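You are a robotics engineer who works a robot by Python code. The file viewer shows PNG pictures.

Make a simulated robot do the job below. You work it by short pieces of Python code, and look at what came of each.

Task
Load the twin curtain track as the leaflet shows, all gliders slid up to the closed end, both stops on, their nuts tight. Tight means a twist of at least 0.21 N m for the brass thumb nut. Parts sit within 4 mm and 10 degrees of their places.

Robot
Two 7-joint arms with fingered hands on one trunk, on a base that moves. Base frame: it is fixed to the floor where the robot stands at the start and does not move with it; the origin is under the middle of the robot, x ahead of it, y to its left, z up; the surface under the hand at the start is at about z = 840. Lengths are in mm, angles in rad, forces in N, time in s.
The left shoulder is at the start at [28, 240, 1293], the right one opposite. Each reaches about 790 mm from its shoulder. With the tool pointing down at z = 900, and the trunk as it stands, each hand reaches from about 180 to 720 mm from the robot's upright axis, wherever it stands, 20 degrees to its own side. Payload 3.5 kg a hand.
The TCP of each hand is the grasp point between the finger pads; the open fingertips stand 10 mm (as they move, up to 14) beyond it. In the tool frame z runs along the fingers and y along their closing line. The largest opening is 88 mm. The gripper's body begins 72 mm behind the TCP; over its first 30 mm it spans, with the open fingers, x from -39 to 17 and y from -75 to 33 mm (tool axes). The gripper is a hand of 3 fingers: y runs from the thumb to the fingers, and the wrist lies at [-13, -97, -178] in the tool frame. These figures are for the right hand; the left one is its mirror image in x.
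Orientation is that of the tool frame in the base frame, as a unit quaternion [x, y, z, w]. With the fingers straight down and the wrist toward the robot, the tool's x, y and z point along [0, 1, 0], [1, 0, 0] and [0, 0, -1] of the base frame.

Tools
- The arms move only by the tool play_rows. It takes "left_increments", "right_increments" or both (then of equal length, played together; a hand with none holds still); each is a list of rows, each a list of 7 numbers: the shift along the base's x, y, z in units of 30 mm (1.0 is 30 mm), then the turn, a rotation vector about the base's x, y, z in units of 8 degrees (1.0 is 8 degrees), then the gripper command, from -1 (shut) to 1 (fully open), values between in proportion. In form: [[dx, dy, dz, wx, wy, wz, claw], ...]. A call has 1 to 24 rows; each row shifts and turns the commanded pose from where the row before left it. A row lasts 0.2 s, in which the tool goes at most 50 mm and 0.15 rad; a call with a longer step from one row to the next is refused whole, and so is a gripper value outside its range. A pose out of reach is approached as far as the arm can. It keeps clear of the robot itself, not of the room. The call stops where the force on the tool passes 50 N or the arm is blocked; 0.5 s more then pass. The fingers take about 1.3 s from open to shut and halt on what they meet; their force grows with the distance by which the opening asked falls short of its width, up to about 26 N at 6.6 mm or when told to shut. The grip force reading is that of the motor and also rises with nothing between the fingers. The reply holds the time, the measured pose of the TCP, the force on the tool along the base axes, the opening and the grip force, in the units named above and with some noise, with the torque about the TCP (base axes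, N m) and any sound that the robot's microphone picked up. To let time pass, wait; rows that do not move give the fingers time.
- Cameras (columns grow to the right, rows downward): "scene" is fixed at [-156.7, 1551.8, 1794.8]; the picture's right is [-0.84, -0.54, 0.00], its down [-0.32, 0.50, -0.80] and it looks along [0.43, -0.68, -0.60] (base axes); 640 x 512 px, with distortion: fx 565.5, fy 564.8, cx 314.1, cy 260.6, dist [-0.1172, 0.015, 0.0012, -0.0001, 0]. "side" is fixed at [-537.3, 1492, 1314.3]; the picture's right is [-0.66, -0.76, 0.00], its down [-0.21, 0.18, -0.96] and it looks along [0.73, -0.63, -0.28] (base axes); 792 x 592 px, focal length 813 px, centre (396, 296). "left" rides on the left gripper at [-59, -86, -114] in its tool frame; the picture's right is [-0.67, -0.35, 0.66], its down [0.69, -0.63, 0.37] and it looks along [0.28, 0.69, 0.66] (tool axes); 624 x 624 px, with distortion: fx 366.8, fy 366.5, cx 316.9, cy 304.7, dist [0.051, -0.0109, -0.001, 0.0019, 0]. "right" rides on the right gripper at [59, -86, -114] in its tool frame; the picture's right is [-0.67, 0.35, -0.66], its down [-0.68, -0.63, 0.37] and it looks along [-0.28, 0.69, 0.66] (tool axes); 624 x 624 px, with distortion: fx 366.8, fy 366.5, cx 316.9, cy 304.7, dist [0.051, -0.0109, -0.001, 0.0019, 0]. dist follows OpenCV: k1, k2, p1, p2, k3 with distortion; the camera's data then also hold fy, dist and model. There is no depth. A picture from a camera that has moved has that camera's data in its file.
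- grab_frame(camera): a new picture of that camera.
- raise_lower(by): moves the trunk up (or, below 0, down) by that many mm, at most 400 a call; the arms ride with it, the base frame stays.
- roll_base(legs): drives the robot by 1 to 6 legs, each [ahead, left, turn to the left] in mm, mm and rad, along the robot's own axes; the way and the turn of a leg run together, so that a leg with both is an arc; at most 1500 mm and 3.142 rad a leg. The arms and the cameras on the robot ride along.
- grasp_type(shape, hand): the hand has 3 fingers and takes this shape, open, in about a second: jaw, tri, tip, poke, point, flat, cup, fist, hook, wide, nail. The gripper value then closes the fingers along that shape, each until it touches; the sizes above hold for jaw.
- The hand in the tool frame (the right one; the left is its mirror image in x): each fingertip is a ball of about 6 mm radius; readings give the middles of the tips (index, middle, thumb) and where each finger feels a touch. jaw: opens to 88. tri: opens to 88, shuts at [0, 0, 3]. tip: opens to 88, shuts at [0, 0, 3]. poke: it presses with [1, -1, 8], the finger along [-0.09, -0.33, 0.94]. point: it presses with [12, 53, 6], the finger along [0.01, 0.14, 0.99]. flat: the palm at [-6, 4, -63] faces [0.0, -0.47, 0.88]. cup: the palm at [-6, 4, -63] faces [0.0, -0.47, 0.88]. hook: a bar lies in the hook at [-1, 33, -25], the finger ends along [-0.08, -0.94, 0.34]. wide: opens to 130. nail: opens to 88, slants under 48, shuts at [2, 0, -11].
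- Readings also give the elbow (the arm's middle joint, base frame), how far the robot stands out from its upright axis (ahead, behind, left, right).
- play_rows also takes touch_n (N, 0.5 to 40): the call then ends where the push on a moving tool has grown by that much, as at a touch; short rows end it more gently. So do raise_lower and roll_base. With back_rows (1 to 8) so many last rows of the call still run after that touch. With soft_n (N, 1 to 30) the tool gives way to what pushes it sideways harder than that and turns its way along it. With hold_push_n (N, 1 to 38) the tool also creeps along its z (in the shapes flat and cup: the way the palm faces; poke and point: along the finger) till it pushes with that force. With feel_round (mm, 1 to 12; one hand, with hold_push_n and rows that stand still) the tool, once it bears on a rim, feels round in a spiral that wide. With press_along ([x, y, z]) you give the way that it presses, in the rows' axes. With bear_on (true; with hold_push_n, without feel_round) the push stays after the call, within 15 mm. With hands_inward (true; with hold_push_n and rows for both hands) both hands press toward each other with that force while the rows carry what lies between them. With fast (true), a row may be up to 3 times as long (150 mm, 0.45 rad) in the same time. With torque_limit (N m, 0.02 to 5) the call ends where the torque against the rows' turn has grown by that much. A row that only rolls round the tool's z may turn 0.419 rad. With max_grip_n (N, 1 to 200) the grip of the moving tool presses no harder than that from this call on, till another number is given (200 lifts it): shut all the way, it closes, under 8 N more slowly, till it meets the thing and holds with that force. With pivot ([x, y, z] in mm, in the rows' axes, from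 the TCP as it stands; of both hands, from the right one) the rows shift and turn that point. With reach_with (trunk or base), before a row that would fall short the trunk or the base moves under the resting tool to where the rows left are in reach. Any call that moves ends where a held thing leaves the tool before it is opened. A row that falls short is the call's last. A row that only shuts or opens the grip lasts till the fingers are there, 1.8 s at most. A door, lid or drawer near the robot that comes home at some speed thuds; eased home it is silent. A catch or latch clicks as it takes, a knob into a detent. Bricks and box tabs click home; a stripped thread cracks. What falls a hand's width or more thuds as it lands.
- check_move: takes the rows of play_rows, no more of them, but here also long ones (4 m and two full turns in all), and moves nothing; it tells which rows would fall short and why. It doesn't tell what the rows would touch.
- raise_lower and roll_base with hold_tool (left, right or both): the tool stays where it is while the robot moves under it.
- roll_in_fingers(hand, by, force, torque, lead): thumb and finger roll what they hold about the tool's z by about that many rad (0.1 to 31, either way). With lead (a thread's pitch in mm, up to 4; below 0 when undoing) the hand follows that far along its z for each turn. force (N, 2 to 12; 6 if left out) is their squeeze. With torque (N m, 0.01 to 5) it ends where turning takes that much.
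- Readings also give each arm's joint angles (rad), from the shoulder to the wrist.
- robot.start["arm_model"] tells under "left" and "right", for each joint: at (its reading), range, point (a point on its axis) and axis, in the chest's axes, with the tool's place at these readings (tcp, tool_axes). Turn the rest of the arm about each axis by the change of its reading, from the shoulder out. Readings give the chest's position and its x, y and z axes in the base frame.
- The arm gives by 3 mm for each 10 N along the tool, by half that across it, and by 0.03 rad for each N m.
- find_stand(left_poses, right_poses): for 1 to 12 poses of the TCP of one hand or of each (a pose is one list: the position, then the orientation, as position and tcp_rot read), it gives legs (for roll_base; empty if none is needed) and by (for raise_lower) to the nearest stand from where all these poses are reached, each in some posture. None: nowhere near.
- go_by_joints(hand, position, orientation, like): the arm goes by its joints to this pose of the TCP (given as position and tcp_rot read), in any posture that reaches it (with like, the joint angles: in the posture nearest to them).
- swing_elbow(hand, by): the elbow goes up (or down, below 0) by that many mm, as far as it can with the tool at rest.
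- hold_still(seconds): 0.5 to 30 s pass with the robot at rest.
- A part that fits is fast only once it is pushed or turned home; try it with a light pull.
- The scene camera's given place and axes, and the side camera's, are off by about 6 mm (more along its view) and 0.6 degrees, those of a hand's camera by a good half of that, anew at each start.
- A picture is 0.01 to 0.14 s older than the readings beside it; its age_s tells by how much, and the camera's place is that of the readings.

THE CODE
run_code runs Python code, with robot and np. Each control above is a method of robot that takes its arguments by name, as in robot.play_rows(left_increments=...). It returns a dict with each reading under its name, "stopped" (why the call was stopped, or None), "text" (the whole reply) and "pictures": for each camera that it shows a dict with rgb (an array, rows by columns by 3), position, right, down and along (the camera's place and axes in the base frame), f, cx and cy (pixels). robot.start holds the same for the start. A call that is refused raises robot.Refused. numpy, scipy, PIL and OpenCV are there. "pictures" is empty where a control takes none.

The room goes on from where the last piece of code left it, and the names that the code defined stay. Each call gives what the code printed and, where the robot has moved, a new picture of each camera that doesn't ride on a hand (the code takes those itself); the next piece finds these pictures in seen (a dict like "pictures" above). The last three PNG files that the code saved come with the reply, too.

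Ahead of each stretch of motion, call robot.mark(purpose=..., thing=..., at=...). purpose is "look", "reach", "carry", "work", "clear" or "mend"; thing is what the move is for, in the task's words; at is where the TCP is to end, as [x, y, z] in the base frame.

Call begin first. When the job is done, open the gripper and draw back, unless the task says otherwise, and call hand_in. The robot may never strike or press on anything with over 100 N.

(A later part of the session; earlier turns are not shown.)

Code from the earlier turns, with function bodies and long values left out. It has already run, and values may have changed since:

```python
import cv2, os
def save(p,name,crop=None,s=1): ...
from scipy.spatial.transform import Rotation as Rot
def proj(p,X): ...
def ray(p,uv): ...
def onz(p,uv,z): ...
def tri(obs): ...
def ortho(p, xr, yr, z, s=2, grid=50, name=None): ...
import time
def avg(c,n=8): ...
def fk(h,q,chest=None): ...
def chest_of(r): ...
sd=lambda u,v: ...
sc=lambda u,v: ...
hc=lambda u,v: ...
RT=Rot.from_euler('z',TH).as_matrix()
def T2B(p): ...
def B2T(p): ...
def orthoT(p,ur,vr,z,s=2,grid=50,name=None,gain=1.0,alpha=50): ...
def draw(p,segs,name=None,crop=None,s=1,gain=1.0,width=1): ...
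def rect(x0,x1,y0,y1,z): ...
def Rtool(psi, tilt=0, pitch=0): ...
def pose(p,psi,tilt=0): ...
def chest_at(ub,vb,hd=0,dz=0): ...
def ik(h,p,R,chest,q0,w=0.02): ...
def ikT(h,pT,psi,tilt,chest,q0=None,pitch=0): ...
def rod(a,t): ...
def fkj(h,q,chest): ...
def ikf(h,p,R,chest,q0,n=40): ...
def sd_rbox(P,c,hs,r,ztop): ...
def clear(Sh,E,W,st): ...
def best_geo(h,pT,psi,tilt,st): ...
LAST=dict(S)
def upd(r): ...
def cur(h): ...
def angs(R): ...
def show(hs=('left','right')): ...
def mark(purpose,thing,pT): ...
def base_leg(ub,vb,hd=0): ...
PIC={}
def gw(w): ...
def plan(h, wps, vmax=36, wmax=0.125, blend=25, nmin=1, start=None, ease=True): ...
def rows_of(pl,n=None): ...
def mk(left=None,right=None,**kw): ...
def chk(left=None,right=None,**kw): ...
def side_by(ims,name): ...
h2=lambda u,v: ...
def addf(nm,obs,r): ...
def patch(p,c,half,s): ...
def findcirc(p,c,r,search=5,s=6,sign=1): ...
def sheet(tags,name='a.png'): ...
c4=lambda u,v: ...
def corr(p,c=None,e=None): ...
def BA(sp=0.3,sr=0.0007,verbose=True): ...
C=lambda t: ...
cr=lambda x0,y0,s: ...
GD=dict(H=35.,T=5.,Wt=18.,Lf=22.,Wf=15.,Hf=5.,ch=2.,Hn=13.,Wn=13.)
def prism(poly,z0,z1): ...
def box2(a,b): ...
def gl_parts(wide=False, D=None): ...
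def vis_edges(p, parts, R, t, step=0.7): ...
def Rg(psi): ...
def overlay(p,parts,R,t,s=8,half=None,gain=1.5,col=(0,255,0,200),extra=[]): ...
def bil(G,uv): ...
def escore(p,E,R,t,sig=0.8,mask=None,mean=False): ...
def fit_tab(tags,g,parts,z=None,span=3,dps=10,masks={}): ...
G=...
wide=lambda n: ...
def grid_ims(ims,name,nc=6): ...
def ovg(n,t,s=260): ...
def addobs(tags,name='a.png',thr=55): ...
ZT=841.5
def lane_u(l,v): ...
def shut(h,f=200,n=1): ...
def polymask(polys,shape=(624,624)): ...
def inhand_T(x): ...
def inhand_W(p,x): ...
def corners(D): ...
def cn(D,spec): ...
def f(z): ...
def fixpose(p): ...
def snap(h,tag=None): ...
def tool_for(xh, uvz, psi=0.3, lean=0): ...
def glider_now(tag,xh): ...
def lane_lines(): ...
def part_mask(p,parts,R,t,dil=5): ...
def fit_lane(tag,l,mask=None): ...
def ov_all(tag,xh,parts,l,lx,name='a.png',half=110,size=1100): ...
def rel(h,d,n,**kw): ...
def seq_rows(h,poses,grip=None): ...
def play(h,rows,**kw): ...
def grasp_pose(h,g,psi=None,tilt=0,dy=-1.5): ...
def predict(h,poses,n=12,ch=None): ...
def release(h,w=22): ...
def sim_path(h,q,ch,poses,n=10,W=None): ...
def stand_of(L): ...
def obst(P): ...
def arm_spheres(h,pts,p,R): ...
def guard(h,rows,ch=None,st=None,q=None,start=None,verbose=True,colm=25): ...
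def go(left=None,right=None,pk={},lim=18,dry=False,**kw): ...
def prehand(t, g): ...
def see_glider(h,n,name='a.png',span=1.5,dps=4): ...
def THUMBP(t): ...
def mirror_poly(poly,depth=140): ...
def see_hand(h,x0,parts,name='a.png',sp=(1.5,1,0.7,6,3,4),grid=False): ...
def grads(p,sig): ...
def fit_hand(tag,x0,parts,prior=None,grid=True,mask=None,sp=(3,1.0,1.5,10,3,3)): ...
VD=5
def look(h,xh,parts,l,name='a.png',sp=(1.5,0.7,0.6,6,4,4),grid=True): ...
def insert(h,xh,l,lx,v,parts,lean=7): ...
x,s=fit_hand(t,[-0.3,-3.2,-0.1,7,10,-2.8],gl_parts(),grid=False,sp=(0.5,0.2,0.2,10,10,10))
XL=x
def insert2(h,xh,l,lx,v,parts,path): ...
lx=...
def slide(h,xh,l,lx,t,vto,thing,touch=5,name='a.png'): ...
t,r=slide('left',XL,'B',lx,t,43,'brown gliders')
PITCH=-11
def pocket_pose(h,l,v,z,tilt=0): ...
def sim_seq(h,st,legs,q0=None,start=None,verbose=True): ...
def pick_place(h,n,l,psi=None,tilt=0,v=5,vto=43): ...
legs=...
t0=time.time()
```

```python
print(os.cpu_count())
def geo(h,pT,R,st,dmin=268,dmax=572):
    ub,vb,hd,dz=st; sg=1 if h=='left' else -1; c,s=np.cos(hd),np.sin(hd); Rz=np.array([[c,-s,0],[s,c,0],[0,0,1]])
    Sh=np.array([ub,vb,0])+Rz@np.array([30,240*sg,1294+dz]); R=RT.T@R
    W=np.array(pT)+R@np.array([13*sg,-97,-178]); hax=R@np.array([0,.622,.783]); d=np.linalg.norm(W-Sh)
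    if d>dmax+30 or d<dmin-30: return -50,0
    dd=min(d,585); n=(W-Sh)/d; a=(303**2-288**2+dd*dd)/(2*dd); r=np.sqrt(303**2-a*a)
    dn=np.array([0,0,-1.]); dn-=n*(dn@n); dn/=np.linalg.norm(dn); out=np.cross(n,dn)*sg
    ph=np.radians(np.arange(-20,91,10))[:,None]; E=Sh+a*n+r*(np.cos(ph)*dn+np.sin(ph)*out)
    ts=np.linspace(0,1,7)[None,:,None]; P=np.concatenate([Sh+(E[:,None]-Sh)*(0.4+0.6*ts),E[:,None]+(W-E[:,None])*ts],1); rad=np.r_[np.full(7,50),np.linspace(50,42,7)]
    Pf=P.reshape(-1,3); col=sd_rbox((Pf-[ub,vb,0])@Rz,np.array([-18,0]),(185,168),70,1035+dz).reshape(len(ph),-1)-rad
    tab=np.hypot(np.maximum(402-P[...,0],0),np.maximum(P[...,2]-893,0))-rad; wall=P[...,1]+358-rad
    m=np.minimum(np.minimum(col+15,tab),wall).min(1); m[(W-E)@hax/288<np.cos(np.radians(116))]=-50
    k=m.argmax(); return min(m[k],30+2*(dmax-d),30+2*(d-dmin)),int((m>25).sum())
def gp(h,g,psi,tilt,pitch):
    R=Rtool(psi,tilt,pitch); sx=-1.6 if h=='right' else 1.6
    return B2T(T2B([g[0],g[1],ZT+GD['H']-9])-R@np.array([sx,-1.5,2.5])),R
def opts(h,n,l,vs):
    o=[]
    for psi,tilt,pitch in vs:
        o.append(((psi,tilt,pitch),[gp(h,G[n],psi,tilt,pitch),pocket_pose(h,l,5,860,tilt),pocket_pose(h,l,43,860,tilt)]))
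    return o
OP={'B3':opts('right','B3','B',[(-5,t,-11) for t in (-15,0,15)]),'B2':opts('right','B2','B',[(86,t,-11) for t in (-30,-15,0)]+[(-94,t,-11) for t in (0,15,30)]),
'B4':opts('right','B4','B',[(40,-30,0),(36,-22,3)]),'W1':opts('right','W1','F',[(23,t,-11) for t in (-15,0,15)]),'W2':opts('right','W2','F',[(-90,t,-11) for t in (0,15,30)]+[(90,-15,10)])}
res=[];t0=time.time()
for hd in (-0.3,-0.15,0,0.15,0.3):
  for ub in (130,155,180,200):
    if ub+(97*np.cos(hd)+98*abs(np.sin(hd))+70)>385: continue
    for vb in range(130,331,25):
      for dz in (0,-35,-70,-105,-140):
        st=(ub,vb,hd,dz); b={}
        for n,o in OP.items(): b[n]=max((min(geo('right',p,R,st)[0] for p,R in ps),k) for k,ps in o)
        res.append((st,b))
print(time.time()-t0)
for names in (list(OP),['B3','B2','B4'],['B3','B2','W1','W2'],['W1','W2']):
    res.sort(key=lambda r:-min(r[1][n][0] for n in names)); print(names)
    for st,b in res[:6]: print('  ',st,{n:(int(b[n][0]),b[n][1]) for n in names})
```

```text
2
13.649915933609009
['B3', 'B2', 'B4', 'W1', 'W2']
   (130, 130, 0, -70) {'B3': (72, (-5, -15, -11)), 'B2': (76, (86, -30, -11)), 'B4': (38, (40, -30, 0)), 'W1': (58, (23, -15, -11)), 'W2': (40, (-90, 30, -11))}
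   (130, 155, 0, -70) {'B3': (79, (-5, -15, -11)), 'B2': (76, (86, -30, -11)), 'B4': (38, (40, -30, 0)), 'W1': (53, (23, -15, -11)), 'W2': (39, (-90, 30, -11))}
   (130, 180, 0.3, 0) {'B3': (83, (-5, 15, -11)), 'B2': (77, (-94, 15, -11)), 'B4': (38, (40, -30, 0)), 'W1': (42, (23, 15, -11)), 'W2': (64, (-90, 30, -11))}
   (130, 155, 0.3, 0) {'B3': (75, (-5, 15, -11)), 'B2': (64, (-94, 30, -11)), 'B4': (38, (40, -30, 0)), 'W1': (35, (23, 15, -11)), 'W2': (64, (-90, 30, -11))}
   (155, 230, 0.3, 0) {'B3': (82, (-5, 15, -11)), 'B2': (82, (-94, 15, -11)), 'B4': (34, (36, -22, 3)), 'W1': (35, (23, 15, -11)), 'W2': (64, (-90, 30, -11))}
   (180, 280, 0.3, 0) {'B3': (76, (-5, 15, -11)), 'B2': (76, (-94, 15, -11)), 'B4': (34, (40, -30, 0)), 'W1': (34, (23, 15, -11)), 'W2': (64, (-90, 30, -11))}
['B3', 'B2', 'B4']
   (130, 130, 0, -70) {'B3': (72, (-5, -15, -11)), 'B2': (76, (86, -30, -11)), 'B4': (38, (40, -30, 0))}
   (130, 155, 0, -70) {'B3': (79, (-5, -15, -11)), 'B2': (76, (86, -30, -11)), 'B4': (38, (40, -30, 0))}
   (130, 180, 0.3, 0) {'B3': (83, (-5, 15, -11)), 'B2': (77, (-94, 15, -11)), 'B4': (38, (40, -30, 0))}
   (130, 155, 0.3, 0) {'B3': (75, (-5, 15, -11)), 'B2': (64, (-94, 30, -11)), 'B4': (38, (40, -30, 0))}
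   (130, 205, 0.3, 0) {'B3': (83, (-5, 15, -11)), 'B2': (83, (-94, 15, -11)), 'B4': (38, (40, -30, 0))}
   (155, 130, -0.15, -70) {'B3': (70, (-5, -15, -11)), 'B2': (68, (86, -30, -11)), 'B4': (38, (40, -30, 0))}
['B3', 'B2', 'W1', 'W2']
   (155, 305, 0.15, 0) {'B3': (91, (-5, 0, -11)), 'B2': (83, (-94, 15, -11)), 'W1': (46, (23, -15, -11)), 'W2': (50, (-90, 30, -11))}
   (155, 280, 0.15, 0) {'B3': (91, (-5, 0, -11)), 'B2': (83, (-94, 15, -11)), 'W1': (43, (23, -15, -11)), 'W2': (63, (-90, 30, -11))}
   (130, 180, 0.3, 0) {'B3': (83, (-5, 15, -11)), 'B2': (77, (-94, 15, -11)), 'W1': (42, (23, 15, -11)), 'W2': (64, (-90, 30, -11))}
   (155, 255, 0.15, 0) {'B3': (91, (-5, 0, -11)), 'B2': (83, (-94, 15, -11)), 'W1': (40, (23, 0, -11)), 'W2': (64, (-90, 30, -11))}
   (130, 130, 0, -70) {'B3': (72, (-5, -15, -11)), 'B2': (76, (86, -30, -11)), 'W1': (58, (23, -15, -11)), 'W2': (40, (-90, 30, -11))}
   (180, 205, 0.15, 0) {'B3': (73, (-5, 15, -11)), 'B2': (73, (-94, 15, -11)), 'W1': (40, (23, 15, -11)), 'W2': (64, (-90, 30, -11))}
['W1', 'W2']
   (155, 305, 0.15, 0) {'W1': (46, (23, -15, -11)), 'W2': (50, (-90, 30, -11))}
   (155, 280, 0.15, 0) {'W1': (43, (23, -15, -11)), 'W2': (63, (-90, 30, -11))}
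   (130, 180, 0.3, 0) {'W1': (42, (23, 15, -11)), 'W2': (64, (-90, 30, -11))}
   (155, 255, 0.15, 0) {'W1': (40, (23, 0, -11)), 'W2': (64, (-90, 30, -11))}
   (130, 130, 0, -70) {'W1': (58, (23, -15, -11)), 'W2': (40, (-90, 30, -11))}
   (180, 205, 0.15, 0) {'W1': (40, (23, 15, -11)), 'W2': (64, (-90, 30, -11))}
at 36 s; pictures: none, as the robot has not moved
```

```python
def pick_place(h,n,l,psi,tilt,pitch=-11,v=5,vto=43):
    p,R=gp(h,G[n],psi,tilt,pitch); pp,Rp=pocket_pose(h,l,v,860,tilt)
    return [(n,[(p+[0,0,65],R),(p,R)]),(n+'>'+l,[(p+[0,0,65],R),(pp+[0,0,50],Rp),(pp,Rp),(pp+[0,vto-v,0],Rp),(pp+[0,vto-v,45],Rp)])]
legs=pick_place('right','B3','B',-5,10)+pick_place('right','B2','B',-94,15)+pick_place('right','B4','B',40,-30,0)+pick_place('right','W1','F',23,5)+pick_place('right','W2','F',-90,20)+pick_place('right','W4','F',26,0)
for st in [(135,200,0.3,0),(135,200,0.3,-30),(130,220,0.45,0),(150,250,0.35,-10)]:
    print(st); print(sim_seq('right',st,legs)[:2])
```

```text
(135, 200, 0.3, 0)
   B3 err 0.0 {'bench': 44} [ 368. -163. 1063.] [ 0.24  0.66 -0.14  1.34  0.58 -0.81  0.88]
   B3>B err 0.0 {'bench': 63} [ 170. -169. 1032.] [-0.38  0.46 -0.21  2.38  0.31 -1.3   1.15]
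   B2 err 0.3 {'bench': 41, 'col': 25} [ 402.   38. 1046.] [ 0.57  0.03  0.23  1.06 -0.25 -2.01  2.64]
   B2>B err 0.0 {'wall': 48, 'bench': 60, 'col': 25} [ 211. -233. 1075.] [-0.34  0.76 -0.33  2.37  0.28 -1.19  1.48]
   B4 err 0.1 {'wall': 10, 'bench': 21} [ 469. -202. 1235.] [ 0.97  1.19 -2.1   0.84  1.14  0.35  0.17]
   B4>B err 0.1 {'wall': 18, 'bench': 23, 'col': 26} [ 265. -131. 1012.] [-0.04  0.46 -0.66  2.24  0.11 -2.18  1.44]
   W1 err 0.1 {'wall': 43, 'bench': 46} [ 416. -210. 1146.] [ 0.42  1.01 -0.6   0.95  2.01 -0.5  -0.58]
   W1>F err 0.3 {'wall': 14, 'bench': 67, 'col': 43} [ 169. -218. 1066.] [-0.44  0.67 -0.47  2.51  0.08 -1.45  1.49]
   W2 err 0.0 {'bench': 38} [ 413.  -81. 1056.] [ 0.46  0.41  0.25  0.99 -0.14 -1.57  2.35]
   W2>F err 0.0 {'wall': 55, 'bench': 57} [ 131. -228. 1088.] [-0.6   0.67 -0.29  2.47  0.14 -0.99  1.38]
   W4 err 0.0 {'wall': -10, 'bench': 48} [ 156. -309. 1216.] [-0.85  1.13 -0.09  2.06 -0.06 -0.16  1.05]
   W4>F err 0.0 {'wall': -11, 'bench': 68, 'col': 32} [  80.  -89. 1032.] [-0.6   0.14 -0.28  2.49  0.02 -1.31  0.83]
(np.float64(0.28923109423538323), {'wall': -11, 'back': 96, 'bench': 21, 'col': 25})
(135, 200, 0.3, -30)
   B3 err 0.0 {'bench': 44} [ 367. -166. 1034.] [ 0.23  0.67 -0.08  1.44  0.63 -0.93  0.88]
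   B3>B err 0.0 {'bench': 63} [ 179. -168. 1000.] [-0.35  0.46 -0.17  2.47  0.4  -1.44  1.17]
   B2 err 0.2 {'bench': 41, 'col': 25} [ 401.   40. 1016.] [ 0.56  0.02  0.24  1.17 -0.22 -2.11  2.6 ]
   B2>B err 0.0 {'wall': 51, 'bench': 56, 'col': 27} [ 209. -227. 1039.] [-0.34  0.72 -0.25  2.46  0.4  -1.31  1.43]
   B4 err 0.1 {'wall': 6, 'bench': 21} [ 401. -248. 1159.] [ 0.38  1.22 -0.71  0.96  1.86 -0.36 -1.01]
   B4>B err 0.1 {'wall': 12, 'bench': 23, 'col': 32} [ 279. -130.  983.] [ 0.    0.47 -0.65  2.32  0.23 -2.34  1.48]
   W1 err 0.2 {'wall': 38, 'bench': 46} [ 408. -224. 1125.] [ 0.39  1.06 -0.52  1.07  1.85 -0.56 -0.39]
   W1>F err 36.8 {'wall': 7, 'bench': 67, 'col': 11} [  78.  -77. 1000.] [-0.6   0.09 -0.21  2.45  0.06 -1.17  0.76]
   W2 err 16.3 {'bench': 38, 'col': -21} [ 415.  -32. 1019.] [ 0.53  0.22  0.61  1.11 -0.45 -1.48  2.07]
   W2>F err 17.5 {'bench': 53, 'col': 29} [  64.  -96. 1013.] [-0.66  0.13  0.    2.49  0.58 -1.06  0.61]
   W4 err 11.5 {'wall': -6, 'bench': 48} [ 137. -308. 1197.] [-0.94  1.1   0.06  2.14  0.5  -0.21  0.52]
   W4>F err 35.3 {'wall': -6, 'bench': 68, 'col': -40} [101. -96. 993.] [-0.53  0.18 -0.34  2.46 -0.08 -1.36  0.95]
(np.float64(36.80039745089852), {'wall': -6, 'back': 96, 'bench': 21, 'col': -40})
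(130, 220, 0.45, 0)
   B3 err 0.0 {'bench': 44} [ 368. -158. 1071.] [ 0.01  0.75  0.03  1.42  0.64 -0.77  0.87]
   B3>B err 0.0 {'bench': 63} [ 158. -159. 1059.] [-0.6   0.44 -0.02  2.43  0.32 -1.17  1.1 ]
   B2 err 0.2 {'bench': 41, 'col': 25} [ 395.   70. 1026.] [ 0.44  0.04  0.46  1.26 -0.35 -1.95  2.48]
   B2>B err 0.0 {'bench': 60, 'col': 26} [ 180. -203. 1090.] [-0.63  0.63 -0.06  2.41  0.29 -1.04  1.31]
   B4 err 0.2 {'wall': 33, 'bench': 21} [ 456. -200. 1222.] [ 0.47  1.37 -1.41  0.84  0.58  0.31  0.47]
   B4>B err 0.3 {'wall': 39, 'bench': 23, 'col': 36} [ 221. -104. 1014.] [-0.32  0.36 -0.4   2.34 -0.1  -1.94  1.2 ]
   W1 err 0.1 {'wall': 65, 'bench': 46} [ 410. -190. 1132.] [ 0.11  1.02 -0.17  0.99  1.95 -0.62 -0.61]
   W1>F err 18.9 {'wall': 44, 'bench': 67, 'col': 9} [  54.  -48. 1065.] [-0.81 -0.03  0.    2.47  0.2  -0.94  0.54]
   W2 err 0.1 {'bench': 38, 'col': 27} [ 421.  -12. 1037.] [ 0.4   0.29  0.79  1.12 -0.46 -1.36  2.02]
   W2>F err 0.0 {'bench': 57, 'col': 30} [  57.  -98. 1082.] [-0.86  0.13  0.1   2.49  0.56 -0.88  0.6 ]
   W4 err 0.0 {'wall': 62, 'bench': 48} [ 109. -239. 1186.] [-1.04  0.71  0.25  2.    1.58 -0.32 -0.71]
   W4>F err 18.2 {'bench': 68, 'col': -21} [  48.   10. 1063.] [-0.8  -0.22  0.    2.48  0.12 -0.96  0.35]
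(np.float64(18.94966965984374), {'wall': 33, 'back': 96, 'bench': 21, 'col': -21})
(150, 250, 0.35, -10)
   B3 err 0.0 {'bench': 44} [ 364. -144. 1063.] [ 0.07  0.76 -0.01  1.43  0.71 -0.79  0.78]
   B3>B err 0.0 {'bench': 63} [ 149. -143. 1055.] [-0.6   0.49 -0.    2.46  0.42 -1.16  1.03]
   B2 err 0.2 {'bench': 41, 'col': 26} [ 394.   76. 1014.] [ 0.42  0.03  0.37  1.31 -0.31 -1.97  2.44]
   B2>B err 0.0 {'bench': 60, 'col': 28} [ 171. -192. 1093.] [-0.62  0.71 -0.05  2.43  0.37 -1.01  1.26]
   B4 err 0.3 {'wall': 38, 'bench': 21} [ 463. -178. 1219.] [ 0.71  1.32 -1.74  0.78  0.66  0.41  0.43]
   B4>B err 0.1 {'wall': 39, 'bench': 23, 'col': 40} [ 217. -100. 1011.] [-0.31  0.43 -0.44  2.39 -0.05 -1.94  1.18]
   W1 err 0.3 {'bench': 46} [ 409. -174. 1125.] [ 0.21  1.01 -0.22  0.97  1.97 -0.69 -0.64]
   W1>F err 19.1 {'wall': 56, 'bench': 67, 'col': 56} [  57.  -59. 1062.] [-0.81  0.15  0.    2.5   0.3  -0.96  0.59]
   W2 err 0.0 {'bench': 38, 'col': 46} [ 422.   -6. 1030.] [ 0.42  0.3   0.7   1.12 -0.41 -1.37  1.99]
   W2>F err 0.0 {'bench': 57, 'col': 48} [  54.  -86. 1077.] [-0.85  0.22  0.13  2.5   0.68 -0.9   0.56]
   W4 err 0.0 {'bench': 48} [ 104. -219. 1182.] [-1.01  0.79  0.27  1.98  1.76 -0.38 -0.84]
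   W4>F err 19.5 {'wall': 58, 'bench': 68, 'col': 0} [  49.    2. 1053.] [-0.8  -0.06  0.    2.51  0.23 -1.    0.39]
(np.float64(19.532656549191696), {'wall': 38, 'back': 96, 'bench': 21, 'col': 0})
at 36 s; pictures: none, as the robot has not moved
```

```python
def swing(h,q,ch,by):
    p,R,pts,J=fkj(h,q,ch); z0=pts[3][2]
    for i in range(60):
        J=fkj(h,q,ch)[3]; nv=np.linalg.svd(J)[2][-1]
        o=[ikf(h,p,R,ch,q+sg*0.03*nv) for sg in (1,-1)]; b=max(o,key=lambda x:np.sign(by)*x[2][3][2])
        if np.sign(by)*(b[2][3][2]-fkj(h,q,ch)[2][3][2])<0.2: break
        q=b[0]
        if abs(b[2][3][2]-z0)>=abs(by): break
    return q
def sim_seq(h,st,legs,q0=None,verbose=True,ch=None):
    ch=ch or chest_at(*st); q=np.array(LAST[h+'_joint angles']) if q0 is None else q0; start=fkj(h,q,ch)[:2]; W={}; E=0
    for nm,wp in legs:
        if nm=='swing': q=swing(h,q,ch,wp); continue
        rows=rows_of(plan(h,wp,start=start,vmax=60,wmax=0.25,blend=10,ease=False))[0]
        w,e,q,start,_=guard(h,rows,ch,st,q,start,verbose=False); E=max(E,e)
        for k,v in w.items(): W[k]=min(W.get(k,999),v)
        if verbose: print('  ',nm,'err %.1f'%e,{k:int(v) for k,v in w.items() if v<70},B2T(fkj(h,q,ch)[2][3]).round(),q.round(2))
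    return E,{k:int(v) for k,v in W.items() if v<100},q
pp=lambda *a,**k:pick_place('right',*a,**k)
for st in [(135,235,0.38,10),(125,215,0.38,0)]:
  for legs in [pp('B3','B',-5,0)+pp('B4','B',38,-25,2)+pp('B2','B',-94,10)+pp('W1','F',23,15)+pp('W2','F',-90,20)+pp('W4','F',26,15),
               pp('B4','B',38,-25,2)+pp('B3','B',-5,0)+pp('B2','B',86,-15)+pp('W2','F',-90,20)+pp('W1','F',23,15)]:
    print(st); print(sim_seq('right',st,legs)[:2])
```

```text
(135, 235, 0.38, 10)
   B3 err 0.0 {'bench': 47} [ 374. -139. 1079.] [ 0.13  0.73 -0.1   1.38  0.47 -0.86  0.92]
   B3>B err 0.0 {'bench': 66} [ 172. -148. 1059.] [-0.49  0.49 -0.16  2.4   0.2  -1.35  1.16]
   B4 err 0.2 {'wall': 36, 'bench': 33} [ 432. -172. 1162.] [ 0.33  1.05 -0.37  0.55  2.08 -0.63 -1.37]
   B4>B err 0.2 {'wall': 37, 'bench': 32, 'col': 47} [ 219. -120. 1034.] [-0.3   0.47 -0.43  2.33 -0.01 -1.86  1.26]
   B2 err 0.1 {'bench': 44, 'col': 27} [ 408.   74. 1048.] [ 0.51  0.06  0.44  1.12 -0.33 -1.95  2.45]
   B2>B err 0.0 {'bench': 63, 'col': 27} [ 173. -181. 1085.] [-0.55  0.62 -0.11  2.38  0.28 -1.12  1.24]
   W1 err 0.2 {'wall': 57, 'bench': 41} [ 486. -140. 1204.] [ 0.78  1.12 -1.88  0.6   0.51  0.81  1.26]
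   W1>F err 0.3 {'wall': 60, 'bench': 61} [ 388. -239. 1250.] [ 0.23  1.49 -1.48  2.51  2.1   1.48 -1.23]
   W2 err 0.3 {'wall': 69, 'bench': 38} [ 439. -136. 1129.] [ 0.38  0.9  -0.49  1.    2.81  1.6  -1.3 ]
   W2>F err 0.0 {'wall': 31, 'bench': 57} [ 274. -268. 1218.] [-0.52  1.3  -0.62  2.45  2.29  1.06 -1.36]
   W4 err 0.1 {'wall': 28, 'bench': 41} [ 279. -279. 1291.] [-0.77  1.51 -0.5   1.8   0.92  0.58  0.19]
   W4>F err 0.3 {'wall': 28, 'bench': 61} [ 269. -264. 1203.] [-0.5   1.24 -0.61  2.48  2.33  1.17 -1.56]
(np.float64(0.2996202385460281), {'wall': 28, 'back': 92, 'bench': 32, 'col': 27})
(135, 235, 0.38, 10)
   B4 err 0.3 {'wall': 36, 'bench': 33} [ 429. -164. 1148.] [ 0.31  0.98 -0.06  0.55  1.79 -0.73 -1.32]
   B4>B err 0.2 {'wall': 37, 'bench': 32, 'col': 37} [ 175.  -73. 1021.] [-0.38  0.25 -0.31  2.33 -0.17 -1.67  0.98]
   B3 err 0.0 {'bench': 47} [ 362. -106. 1053.] [ 0.13  0.57  0.11  1.38  0.46 -0.91  0.69]
   B3>B err 0.0 {'bench': 66} [ 138.  -88. 1037.] [-0.52  0.24 -0.04  2.4   0.23 -1.29  0.85]
   B2 err 0.2 {'wall': 57, 'bench': 30} [ 497. -144. 1243.] [ 0.92  1.21 -1.9   1.02  0.15  0.93  0.29]
   B2>B err 0.1 {'wall': 58, 'bench': 48, 'col': 46} [ 146.  -54. 1023.] [-0.45  0.15 -0.16  2.38 -0.06 -1.46  0.82]
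   W2 err 0.0 {'bench': 38, 'col': 35} [ 424.   -8. 1056.] [ 0.46  0.3   0.76  1.   -0.52 -1.29  2.03]
   W2>F err 0.0 {'bench': 57, 'col': 35} [  55.  -89. 1085.] [-0.81  0.18  0.09  2.43  0.61 -0.87  0.55]
   W1 err 0.2 {'bench': 41} [ 437. -131. 1122.] [ 0.36  0.82  0.17  0.59  1.91 -1.04 -0.75]
   W1>F err 0.0 {'bench': 61, 'col': 69} [  58.  -89. 1082.] [-0.8   0.19  0.04  2.46  0.46 -0.93  0.64]
(np.float64(0.2970139280477149), {'wall': 36, 'back': 92, 'bench': 30, 'col': 35})
(125, 215, 0.38, 0)
   B3 err 0.0 {'bench': 47} [ 375. -148. 1068.] [ 0.18  0.71 -0.11  1.38  0.47 -0.92  0.94]
   B3>B err 0.0 {'bench': 66} [ 184. -157. 1037.] [-0.41  0.48 -0.2   2.41  0.23 -1.46  1.2 ]
   B4 err 0.3 {'wall': 36, 'bench': 33} [ 419. -196. 1153.] [ 0.31  1.06 -0.34  0.67  1.89 -0.61 -1.18]
   B4>B err 0.2 {'wall': 36, 'bench': 32, 'col': 46} [ 232. -124. 1016.] [-0.21  0.44 -0.46  2.32  0.04 -1.97  1.29]
   B2 err 0.1 {'bench': 44, 'col': 26} [ 410.   62. 1047.] [ 0.57  0.06  0.41  1.07 -0.3  -2.    2.5 ]
   B2>B err 0.0 {'bench': 63, 'col': 30} [ 185. -193. 1063.] [-0.47  0.61 -0.16  2.4   0.3  -1.24  1.3 ]
   W1 err 0.1 {'wall': 45, 'bench': 41} [ 430. -169. 1133.] [ 0.37  0.95 -0.29  0.68  2.25 -0.84 -0.75]
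   W1>F err 0.2 {'wall': 36, 'bench': 61} [ 237. -271. 1158.] [-0.51  1.09 -0.5   2.5   2.44  1.2  -1.8 ]
   W2 err 0.0 {'wall': 39, 'bench': 38} [ 424. -127. 1091.] [ 0.37  0.74 -0.19  1.    2.53  1.66 -1.5 ]
   W2>F err 0.0 {'wall': 28, 'bench': 57} [ 198. -267. 1152.] [-0.63  0.99 -0.36  2.47  2.55  0.99 -1.8 ]
   W4 err 0.0 {'wall': 8, 'bench': 41} [ 167. -290. 1223.] [-0.93  1.09  0.04  1.86  2.71 -0.28 -1.42]
   W4>F err 0.1 {'wall': 7, 'bench': 61} [ 213. -264. 1146.] [-0.56  1.   -0.43  2.5   2.49  1.16 -1.89]
(np.float64(0.2623856833880188), {'wall': 7, 'back': 92, 'bench': 32, 'col': 26})
(125, 215, 0.38, 0)
   B4 err 0.1 {'wall': 36, 'bench': 33} [ 415. -189. 1139.] [ 0.29  0.99 -0.1   0.67  1.69 -0.71 -1.15]
   B4>B err 0.2 {'wall': 37, 'bench': 32, 'col': 34} [ 196.  -90. 1005.] [-0.28  0.28 -0.36  2.32 -0.1  -1.81  1.07]
   B3 err 0.0 {'bench': 47} [ 365. -123. 1048.] [ 0.17  0.59  0.05  1.38  0.45 -0.95  0.78]
   B3>B err 0.0 {'bench': 66} [ 155. -113. 1021.] [-0.44  0.29 -0.11  2.41  0.22 -1.41  0.98]
   B2 err 0.1 {'wall': 44, 'bench': 30} [ 419. -180. 1133.] [ 0.32  0.99 -0.43  1.03  2.38 -1.12 -1.56]
   B2>B err 0.1 {'wall': 42, 'bench': 48, 'col': 48} [ 173.  -91. 1008.] [-0.35  0.25 -0.25  2.37 -0.01 -1.64  1.  ]
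   W2 err 0.0 {'bench': 38, 'col': 57} [ 417.  -33. 1049.] [ 0.46  0.33  0.62  1.01 -0.41 -1.41  2.13]
   W2>F err 0.0 {'bench': 57, 'col': 56} [  71. -137. 1071.] [-0.75  0.3  -0.01  2.47  0.44 -0.92  0.82]
   W1 err 0.1 {'wall': 57, 'bench': 41} [ 427. -158. 1118.] [ 0.36  0.86 -0.02  0.68  2.   -0.94 -0.68]
   W1>F err 0.1 {'wall': 38, 'bench': 61} [  81. -146. 1070.] [-0.73  0.34 -0.07  2.49  0.3  -1.01  0.95]
(np.float64(0.20461077984972617), {'wall': 36, 'back': 92, 'bench': 30, 'col': 34})
at 36 s; pictures: none, as the robot has not moved
```

```python
def chest_move(st):
    # chest for another stand, from the present readings
    c,Cm=chest_of(LAST); s0=stand_of(LAST); Rz=Rot.from_euler('z',st[2]-s0[2]).as_matrix()
    return T2B([st[0],st[1],0])+Rz@(c-T2B([s0[0],s0[1],0]))+np.array([0,0,st[3]-s0[3]]),Rz@Cm
def sim_drive(sts,hold=(),qs=None,n=8):
    qs=qs or {h:np.array(LAST[h+'_joint angles']) for h in ('left','right')}; s0=np.array(stand_of(LAST)); out={}
    for h in ('left','right'):
        q=qs[h]; start=fkj(h,q,chest_of(LAST))[:2]; W={}; a=s0; E=0
        for b in sts:
            for s in np.linspace(0,1,n+1)[1:]:
                st=a+(np.array(b)-a)*s; ch=chest_move(st)
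                if h not in hold: start=fkj(h,q,ch)[:2]
                w,e,q,_,sp=guard(h,[[0]*7],ch,tuple(st),q,start,verbose=False,colm=25 if h in hold else -99); E=max(E,e)
                for k,v in w.items(): W[k]=min(W.get(k,999),v)
            a=np.array(b)
        p,R,pts,_=fkj(h,q,ch); out[h]=q
        print(' drive',h,'err %.1f'%E,{k:int(v) for k,v in W.items() if v<90},'tcp',B2T(p).round(),angs(R)[0],'elb',B2T(pts[3]).round(),q.round(2))
    return out
p0=B2T(cur('left')[0]); wpL=[(p0+[0,0,40],None),([535,215,1065],Rtool(-8,0,-5))]
qL=guard('left',mk(left=wpL,blend=12)['left_increments'])[2]
ST2=(135,235,0.38,0)
o=sim_drive([ST2],hold=('right',),qs={'left':qL,'right':np.array(LAST['right_joint angles'])})
legs=pp('B4','B',38,-25,2)+pp('B3','B',-5,0)+pp('B2','B',-94,10)+pp('W2','F',-90,20)+pp('W1','F',23,15)+pp('W4','F',26,15)
print(sim_seq('right',ST2,legs,q0=o['right'])[:2])
```

```text
guard left err 0.1 {'bench': 81, 'col': 43} elb [ 311.  460. 1085.] q [ 0.48  0.65 -0.46  2.3   1.11 -2.12  1.53]
 drive left err 0.0 {} tcp [ 464.  548. 1064.] 18.0 elb [ 155.  670. 1084.] [ 0.48  0.65 -0.46  2.3   1.11 -2.12  1.53]
 drive right err 0.0 {'wall': 72} tcp [ 605.  -94. 1013.] -6.8 elb [ 217. -215. 1096.] [-0.46  0.75  0.36  2.31  0.73 -1.36  1.08]
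   B4 err 0.2 {'wall': 36, 'bench': 33} [ 422. -173. 1141.] [ 0.28  1.   -0.07  0.62  1.77 -0.73 -1.24]
   B4>B err 0.2 {'wall': 37, 'bench': 32, 'col': 42} [ 185.  -81. 1012.] [-0.36  0.29 -0.32  2.36 -0.12 -1.74  1.02]
   B3 err 0.0 {'bench': 47} [ 363. -112. 1047.] [ 0.12  0.59  0.1   1.41  0.48 -0.94  0.72]
   B3>B err 0.0 {'bench': 66} [ 144.  -97. 1029.] [-0.51  0.28 -0.05  2.43  0.25 -1.35  0.9 ]
   B2 err 0.2 {'bench': 44, 'col': 26} [ 408.   74. 1037.] [ 0.51  0.05  0.43  1.16 -0.31 -1.98  2.44]
   B2>B err 0.0 {'bench': 63, 'col': 29} [ 174. -181. 1075.] [-0.55  0.62 -0.09  2.41  0.32 -1.16  1.24]
   W2 err 0.0 {'bench': 38} [ 415.  -47. 1048.] [ 0.37  0.43  0.47  1.04 -0.21 -1.47  2.2 ]
   W2>F err 0.0 {'bench': 57} [  93. -177. 1111.] [-0.82  0.53 -0.04  2.47  0.3  -0.8   1.08]
   W1 err 0.3 {'wall': 45, 'bench': 41} [ 480. -152. 1203.] [ 0.75  1.18 -1.73  0.68  0.37  0.75  1.32]
   W1>F err 0.1 {'wall': 44, 'bench': 61} [  81. -146. 1091.] [-0.8   0.41 -0.04  2.5   0.31 -0.93  0.96]
   W4 err 0.0 {'wall': 45, 'bench': 41} [ 118. -231. 1168.] [-0.91  0.77  0.29  1.82  2.14 -0.65 -0.87]
   W4>F err 0.3 {'wall': 50, 'bench': 61, 'col': 46} [  53.  -66. 1066.] [-0.79  0.1   0.09  2.5   0.54 -0.99  0.55]
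(np.float64(0.29895537519619225), {'wall': 36, 'back': 92, 'bench': 32, 'col': 26})
at 36 s; pictures: none, as the robot has not moved
```

```python
mark('clear','brown glider',[535,215,1065]); release('left')
go(left=wpL,pk=dict(blend=12))
mark('reach','brown glider by the wall',B2T(cur('right')[0]))
leg=base_leg(*ST2[:3]); print(leg)
r=upd(robot.roll_base(legs=[leg],hold_tool='right')); print(r['text'].split('\n')[-3:]); show()
tr=snap('right'); tl=snap('left'); save(PIC[tl],'a.png',None,1.5)
```

```text
released 21.0 37.5
 guard left err 0.1 {'bench': 81, 'col': 42} elb [ 311.  460. 1085.] q [ 0.48  0.64 -0.45  2.3   1.11 -2.12  1.53]
 arms apart 63
>> ["left joints allow a turn about the tool's z of: [5.411, -0.524]", 'stops so far: 1']
t 39.8 stopped None base [101.7  78.2] -0.074 chest z 1290.6
left [ 536.1  215.1 1064.8] (np.float64(-7.8), np.float64(0.1), np.float64(-4.9)) F [ 0.5 -0.3 -0.4] w 21.8 g 0.0 elb [ 311.  456. 1082.] q [0.482, 0.632, -0.447, 2.306, 1.124, -2.157, 1.548]
[57.33011935043992, 151.23354587583103, 0.45400000000000007]
['chest position: [77.6, 241.3, 1291.4]', 'chest axes: [[0.8517, 0.5235, -0.0234], [-0.5236, 0.8519, 0.0008], [0.0204, 0.0116, 0.9997]]', 'stops so far: 1']
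t 44.0 stopped None base [138.1 233.3] 0.382 chest z 1291.4
left [ 466.3  547.  1064.5] (np.float64(18.5), np.float64(0.1), np.float64(-4.7)) F [-0.2  0.1  1.1] w 21.8 g 0.1 elb [ 159.  666. 1081.] q [0.48, 0.632, -0.449, 2.299, 1.119, -2.15, 1.541]
right [ 609.6  -93.3 1010.1] (np.float64(-6.6), np.float64(-0.2), np.float64(-14.0)) F [ 0.1  0.8 -0.7] w 24.7 g 0.0 elb [ 221. -210. 1090.] q [-0.449, 0.728, 0.361, 2.307, 0.726, -1.365, 1.063]
at 44 s; pictures: scene, side, a.png
```

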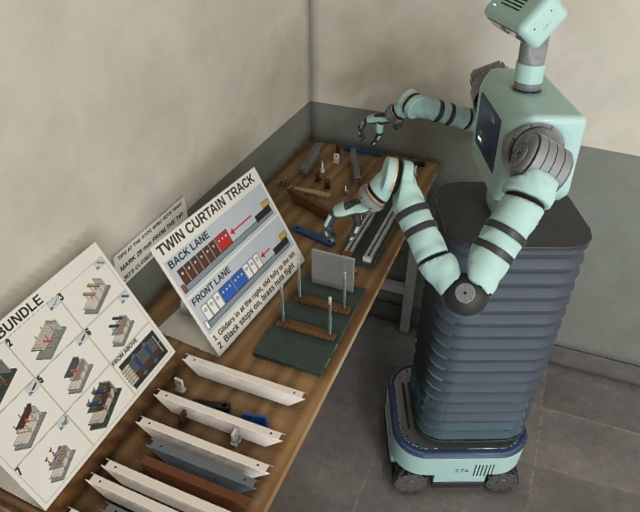

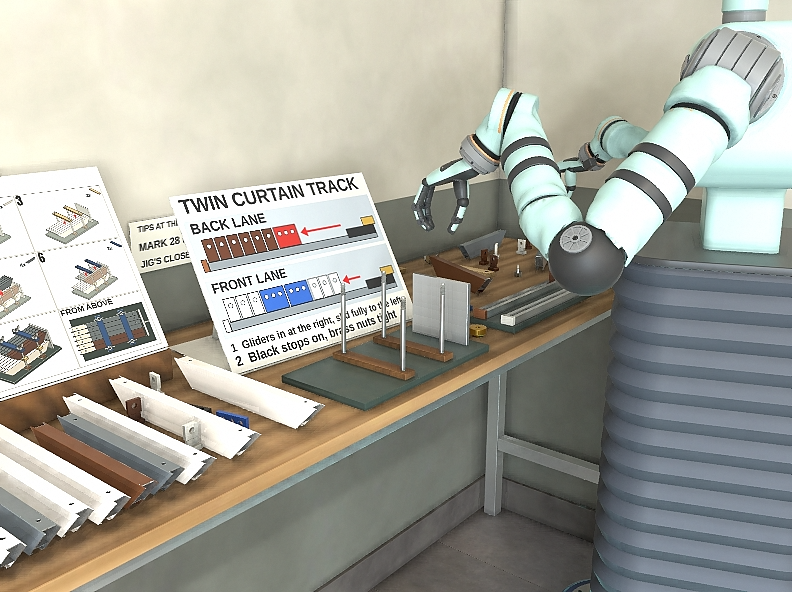

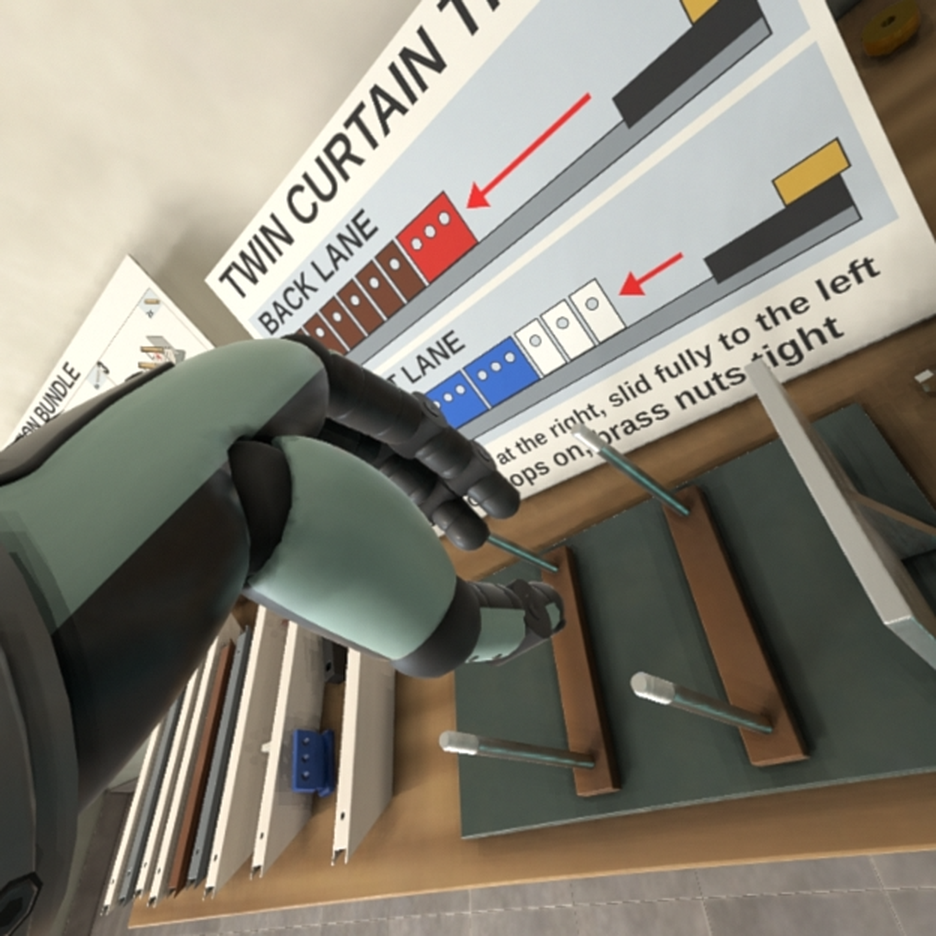

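```python
p,R=gp('right',G['B4'],39,-25,2)
mark('reach','brown glider by the wall',p)
go(right=[(p+[-6,2,42],R,gw(26))])
t,xp=see_glider('right','B4',span=3,dps=10)
save(PIC[t],'b.png',None,1.5)
```

```text
guard right err 0.3 {'wall': 36, 'bench': 75} elb [ 395. -213. 1162.] q [ 0.15  1.12 -0.11  0.9   1.71 -0.73 -0.97]
>> ["right joints allow a turn about the tool's z of: [0.175, -0.524]", 'stops so far: 1']
t 46.3 stopped None base [138.  233.1] 0.382 chest z 1291.6
right [ 773.4 -273.8  909.8] (np.float64(37.8), np.float64(-24.8), np.float64(1.6)) F [0.  0.2 1.1] w 24.8 g 0.0 elb [ 396. -212. 1162.] q [0.136, 1.114, -0.077, 0.901, 1.712, -0.745, -0.977]
r_19 B4 [ 781.3 -278.3   47. ] 5.3 in tool [10.7  3.7 42.5 -3.5 24.5 -8.5]
at 46 s; pictures: scene, side, a.png, b.png
```

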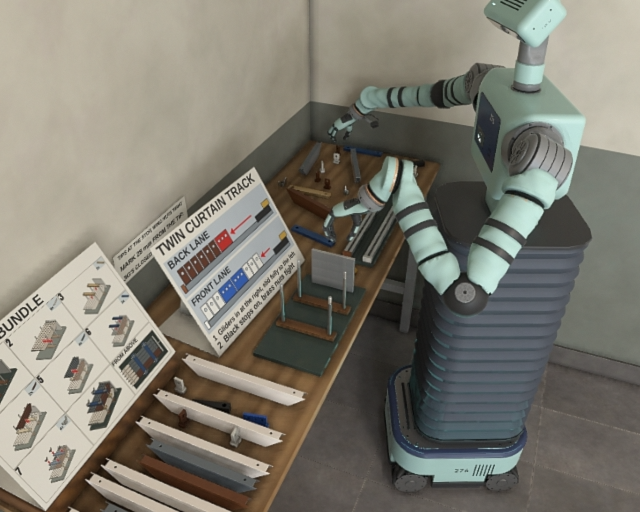

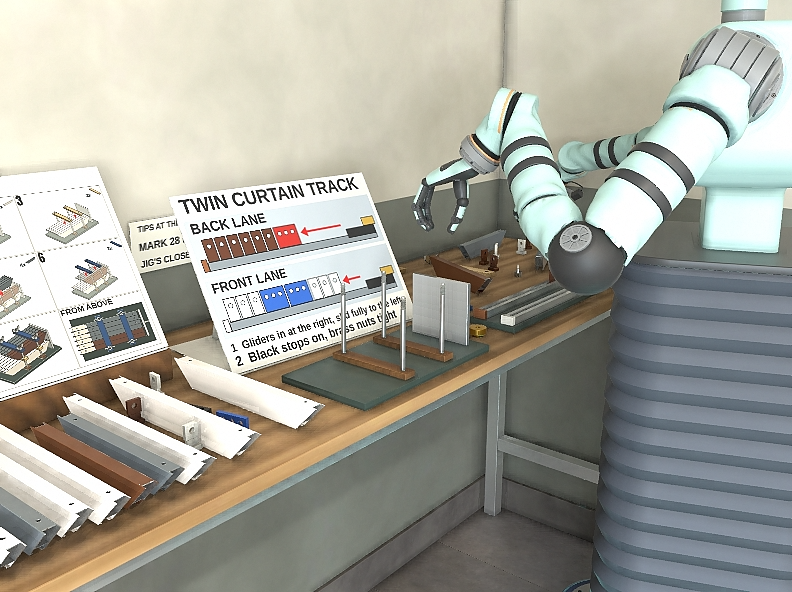

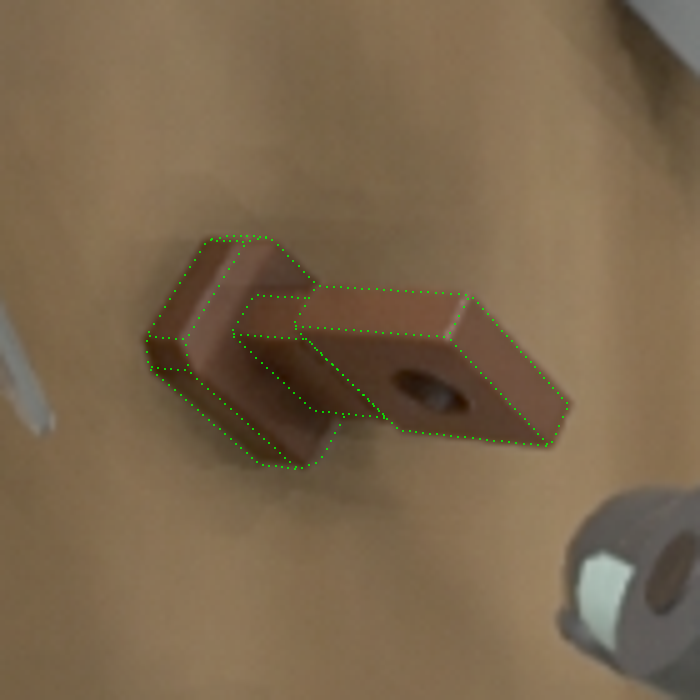

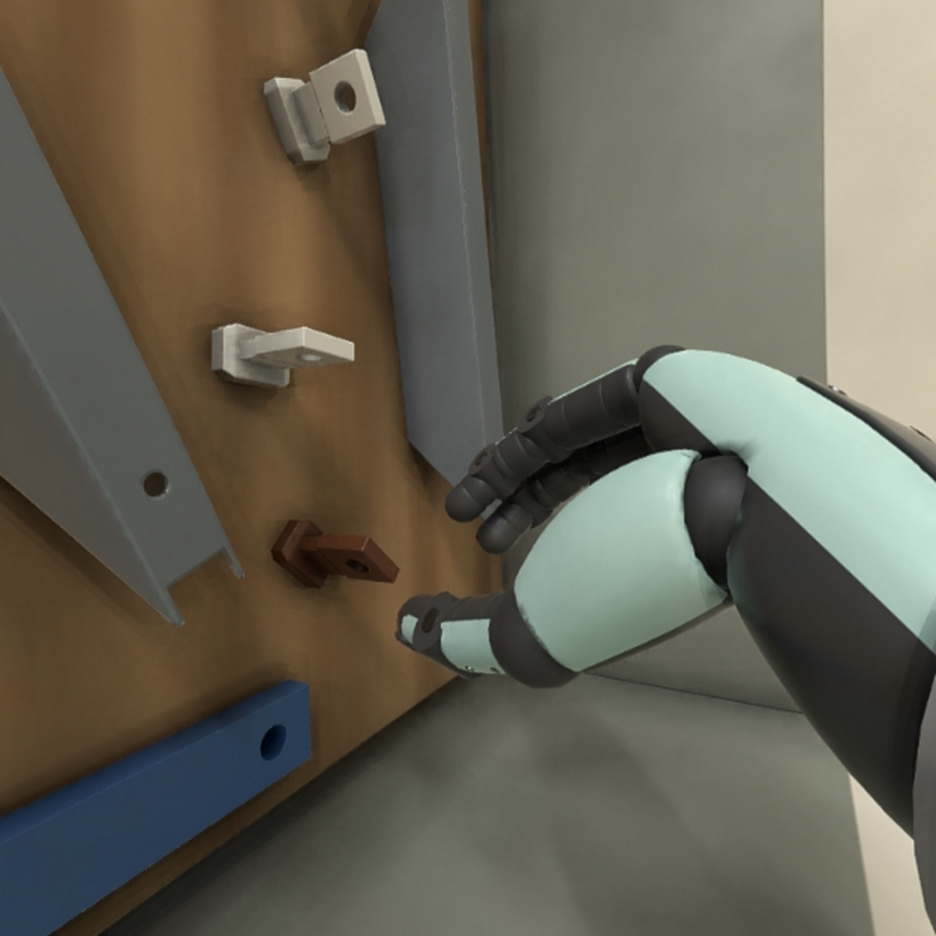

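```python
def down_and_grip(h,n,psi,tilt,pitch,f=10,tol=1.6):
    p,R=gp(h,G[n],psi,tilt,pitch); p0=B2T(cur(h)[0])
    go(**{h:[(np.r_[p[:2],p[2]+min(22,0.6*(p0[2]-p[2]))],R,gw(26)),(p,R)]},pk=dict(vmax=18,blend=5))
    t,xp=see_glider(h,n); sx=-1.6 if h=='right' else 1.6; e=xp[:3]-[sx,-1.5,2.5]
    if abs(e[0])>tol*(2 if wide(n) else 1) or abs(e[1])>2.2 or abs(e[2])>2.5: print('off',e.round(1)); return None
    shut(h,f); x0=xp.copy(); x0[1]=-3.3; x0[2]-=0.7; x0[3]=9; x0[5]=0
    return see_hand(h,x0,gl_parts(wide(n)),'b.png',sp=(2,0.3,2,8,4,4),grid=True)
o=down_and_grip('right','B4',40,-25,1)
```

```text
guard right err 0.2 {'wall': 29, 'bench': 32} elb [ 421. -180. 1138.] q [ 0.27  0.99 -0.03  0.63  1.79 -0.76 -1.3 ]
Traceback (most recent call last):
  File "code61", line 9, in <module>
    o=down_and_grip('right','B4',40,-25,1)
  File "code61", line 4, in down_and_grip
    go(**{h:[(np.r_[p[:2],p[2]+min(22,0.6*(p0[2]-p[2]))],R,gw(26)),(p,R)]},pk=dict(vmax=18,blend=5))
    ~~^^^^^^^^^^^^^^^^^^^^^^^^^^^^^^^^^^^^^^^^^^^^^^^^^^^^^^^^^^^^^^^^^^^^^^^^^^^^^^^^^^^^^^^^^^^^^^
  File "code44", line 50, in go
    if bad or dmin<10: raise RuntimeError('guard refuses')
                       ^^^^^^^^^^^^^^^^^^^^^^^^^^^^^^^^^^^
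RuntimeError: guard refuses
at 46 s; pictures: none, as the robot has not moved
```

```python
o=down_and_grip('right','B4',38.5,-25,2)
```

```text
guard right err 0.1 {'wall': 35, 'bench': 33} elb [ 419. -182. 1140.] q [ 0.26  1.   -0.07  0.66  1.73 -0.72 -1.21]
>> ["right joints allow a turn about the tool's z of: [0.175, -0.175]", 'stops so far: 1']
t 48.2 stopped None base [138.  233.1] 0.382 chest z 1291.6
right [ 780.3 -273.7  869.1] (np.float64(37.8), np.float64(-25.4), np.float64(1.9)) F [-0.5  0.2  0.6] w 24.8 g 0.0 elb [ 415. -181. 1140.] q [0.255, 0.998, -0.061, 0.675, 1.724, -0.723, -1.203]
r_20 B4 [ 780.2 -277.9   48.1] 4.99 in tool [-2.1 -3.2  2.8 -4.1 25.  -9.7]
['right_fingertips: [[5.3, 7.0, 3.8], [-10.2, 6.0, 3.0], [-0.3, -6.8, 2.4]]', "right joints allow a turn about the tool's z of: [0.175, -0.175]", 'stops so far: 1']
t 49.7 stopped None base [138.  233.1] 0.382 chest z 1291.6
right [ 779.8 -273.9  868.8] (np.float64(37.9), np.float64(-25.3), np.float64(2.1)) F [-0.8 -0.3  0.1] w 0.7 g 10.6 elb [ 415. -181. 1140.] q [0.257, 0.998, -0.059, 0.674, 1.726, -0.724, -1.204]
r_21 inhand [-1.4 -3.3  0.   2.2 23.8  5. ] 4.11 (array([ 777.91, -278.19,  843.47]), {'psi': 32.6, 'lean': 1.5, 'roll': 2.9}) tips [[5.3, 7.0, 3.8], [-10.2, 6.0, 3.0], [-0.3, -6.8, 2.4]] touch [[5.4, 3.1, 4.1], [-8.7, 1.5, 2.8], [1.0, -2.7, 2.9]]
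at 50 s; pictures: scene, side, a.png, b.png
```

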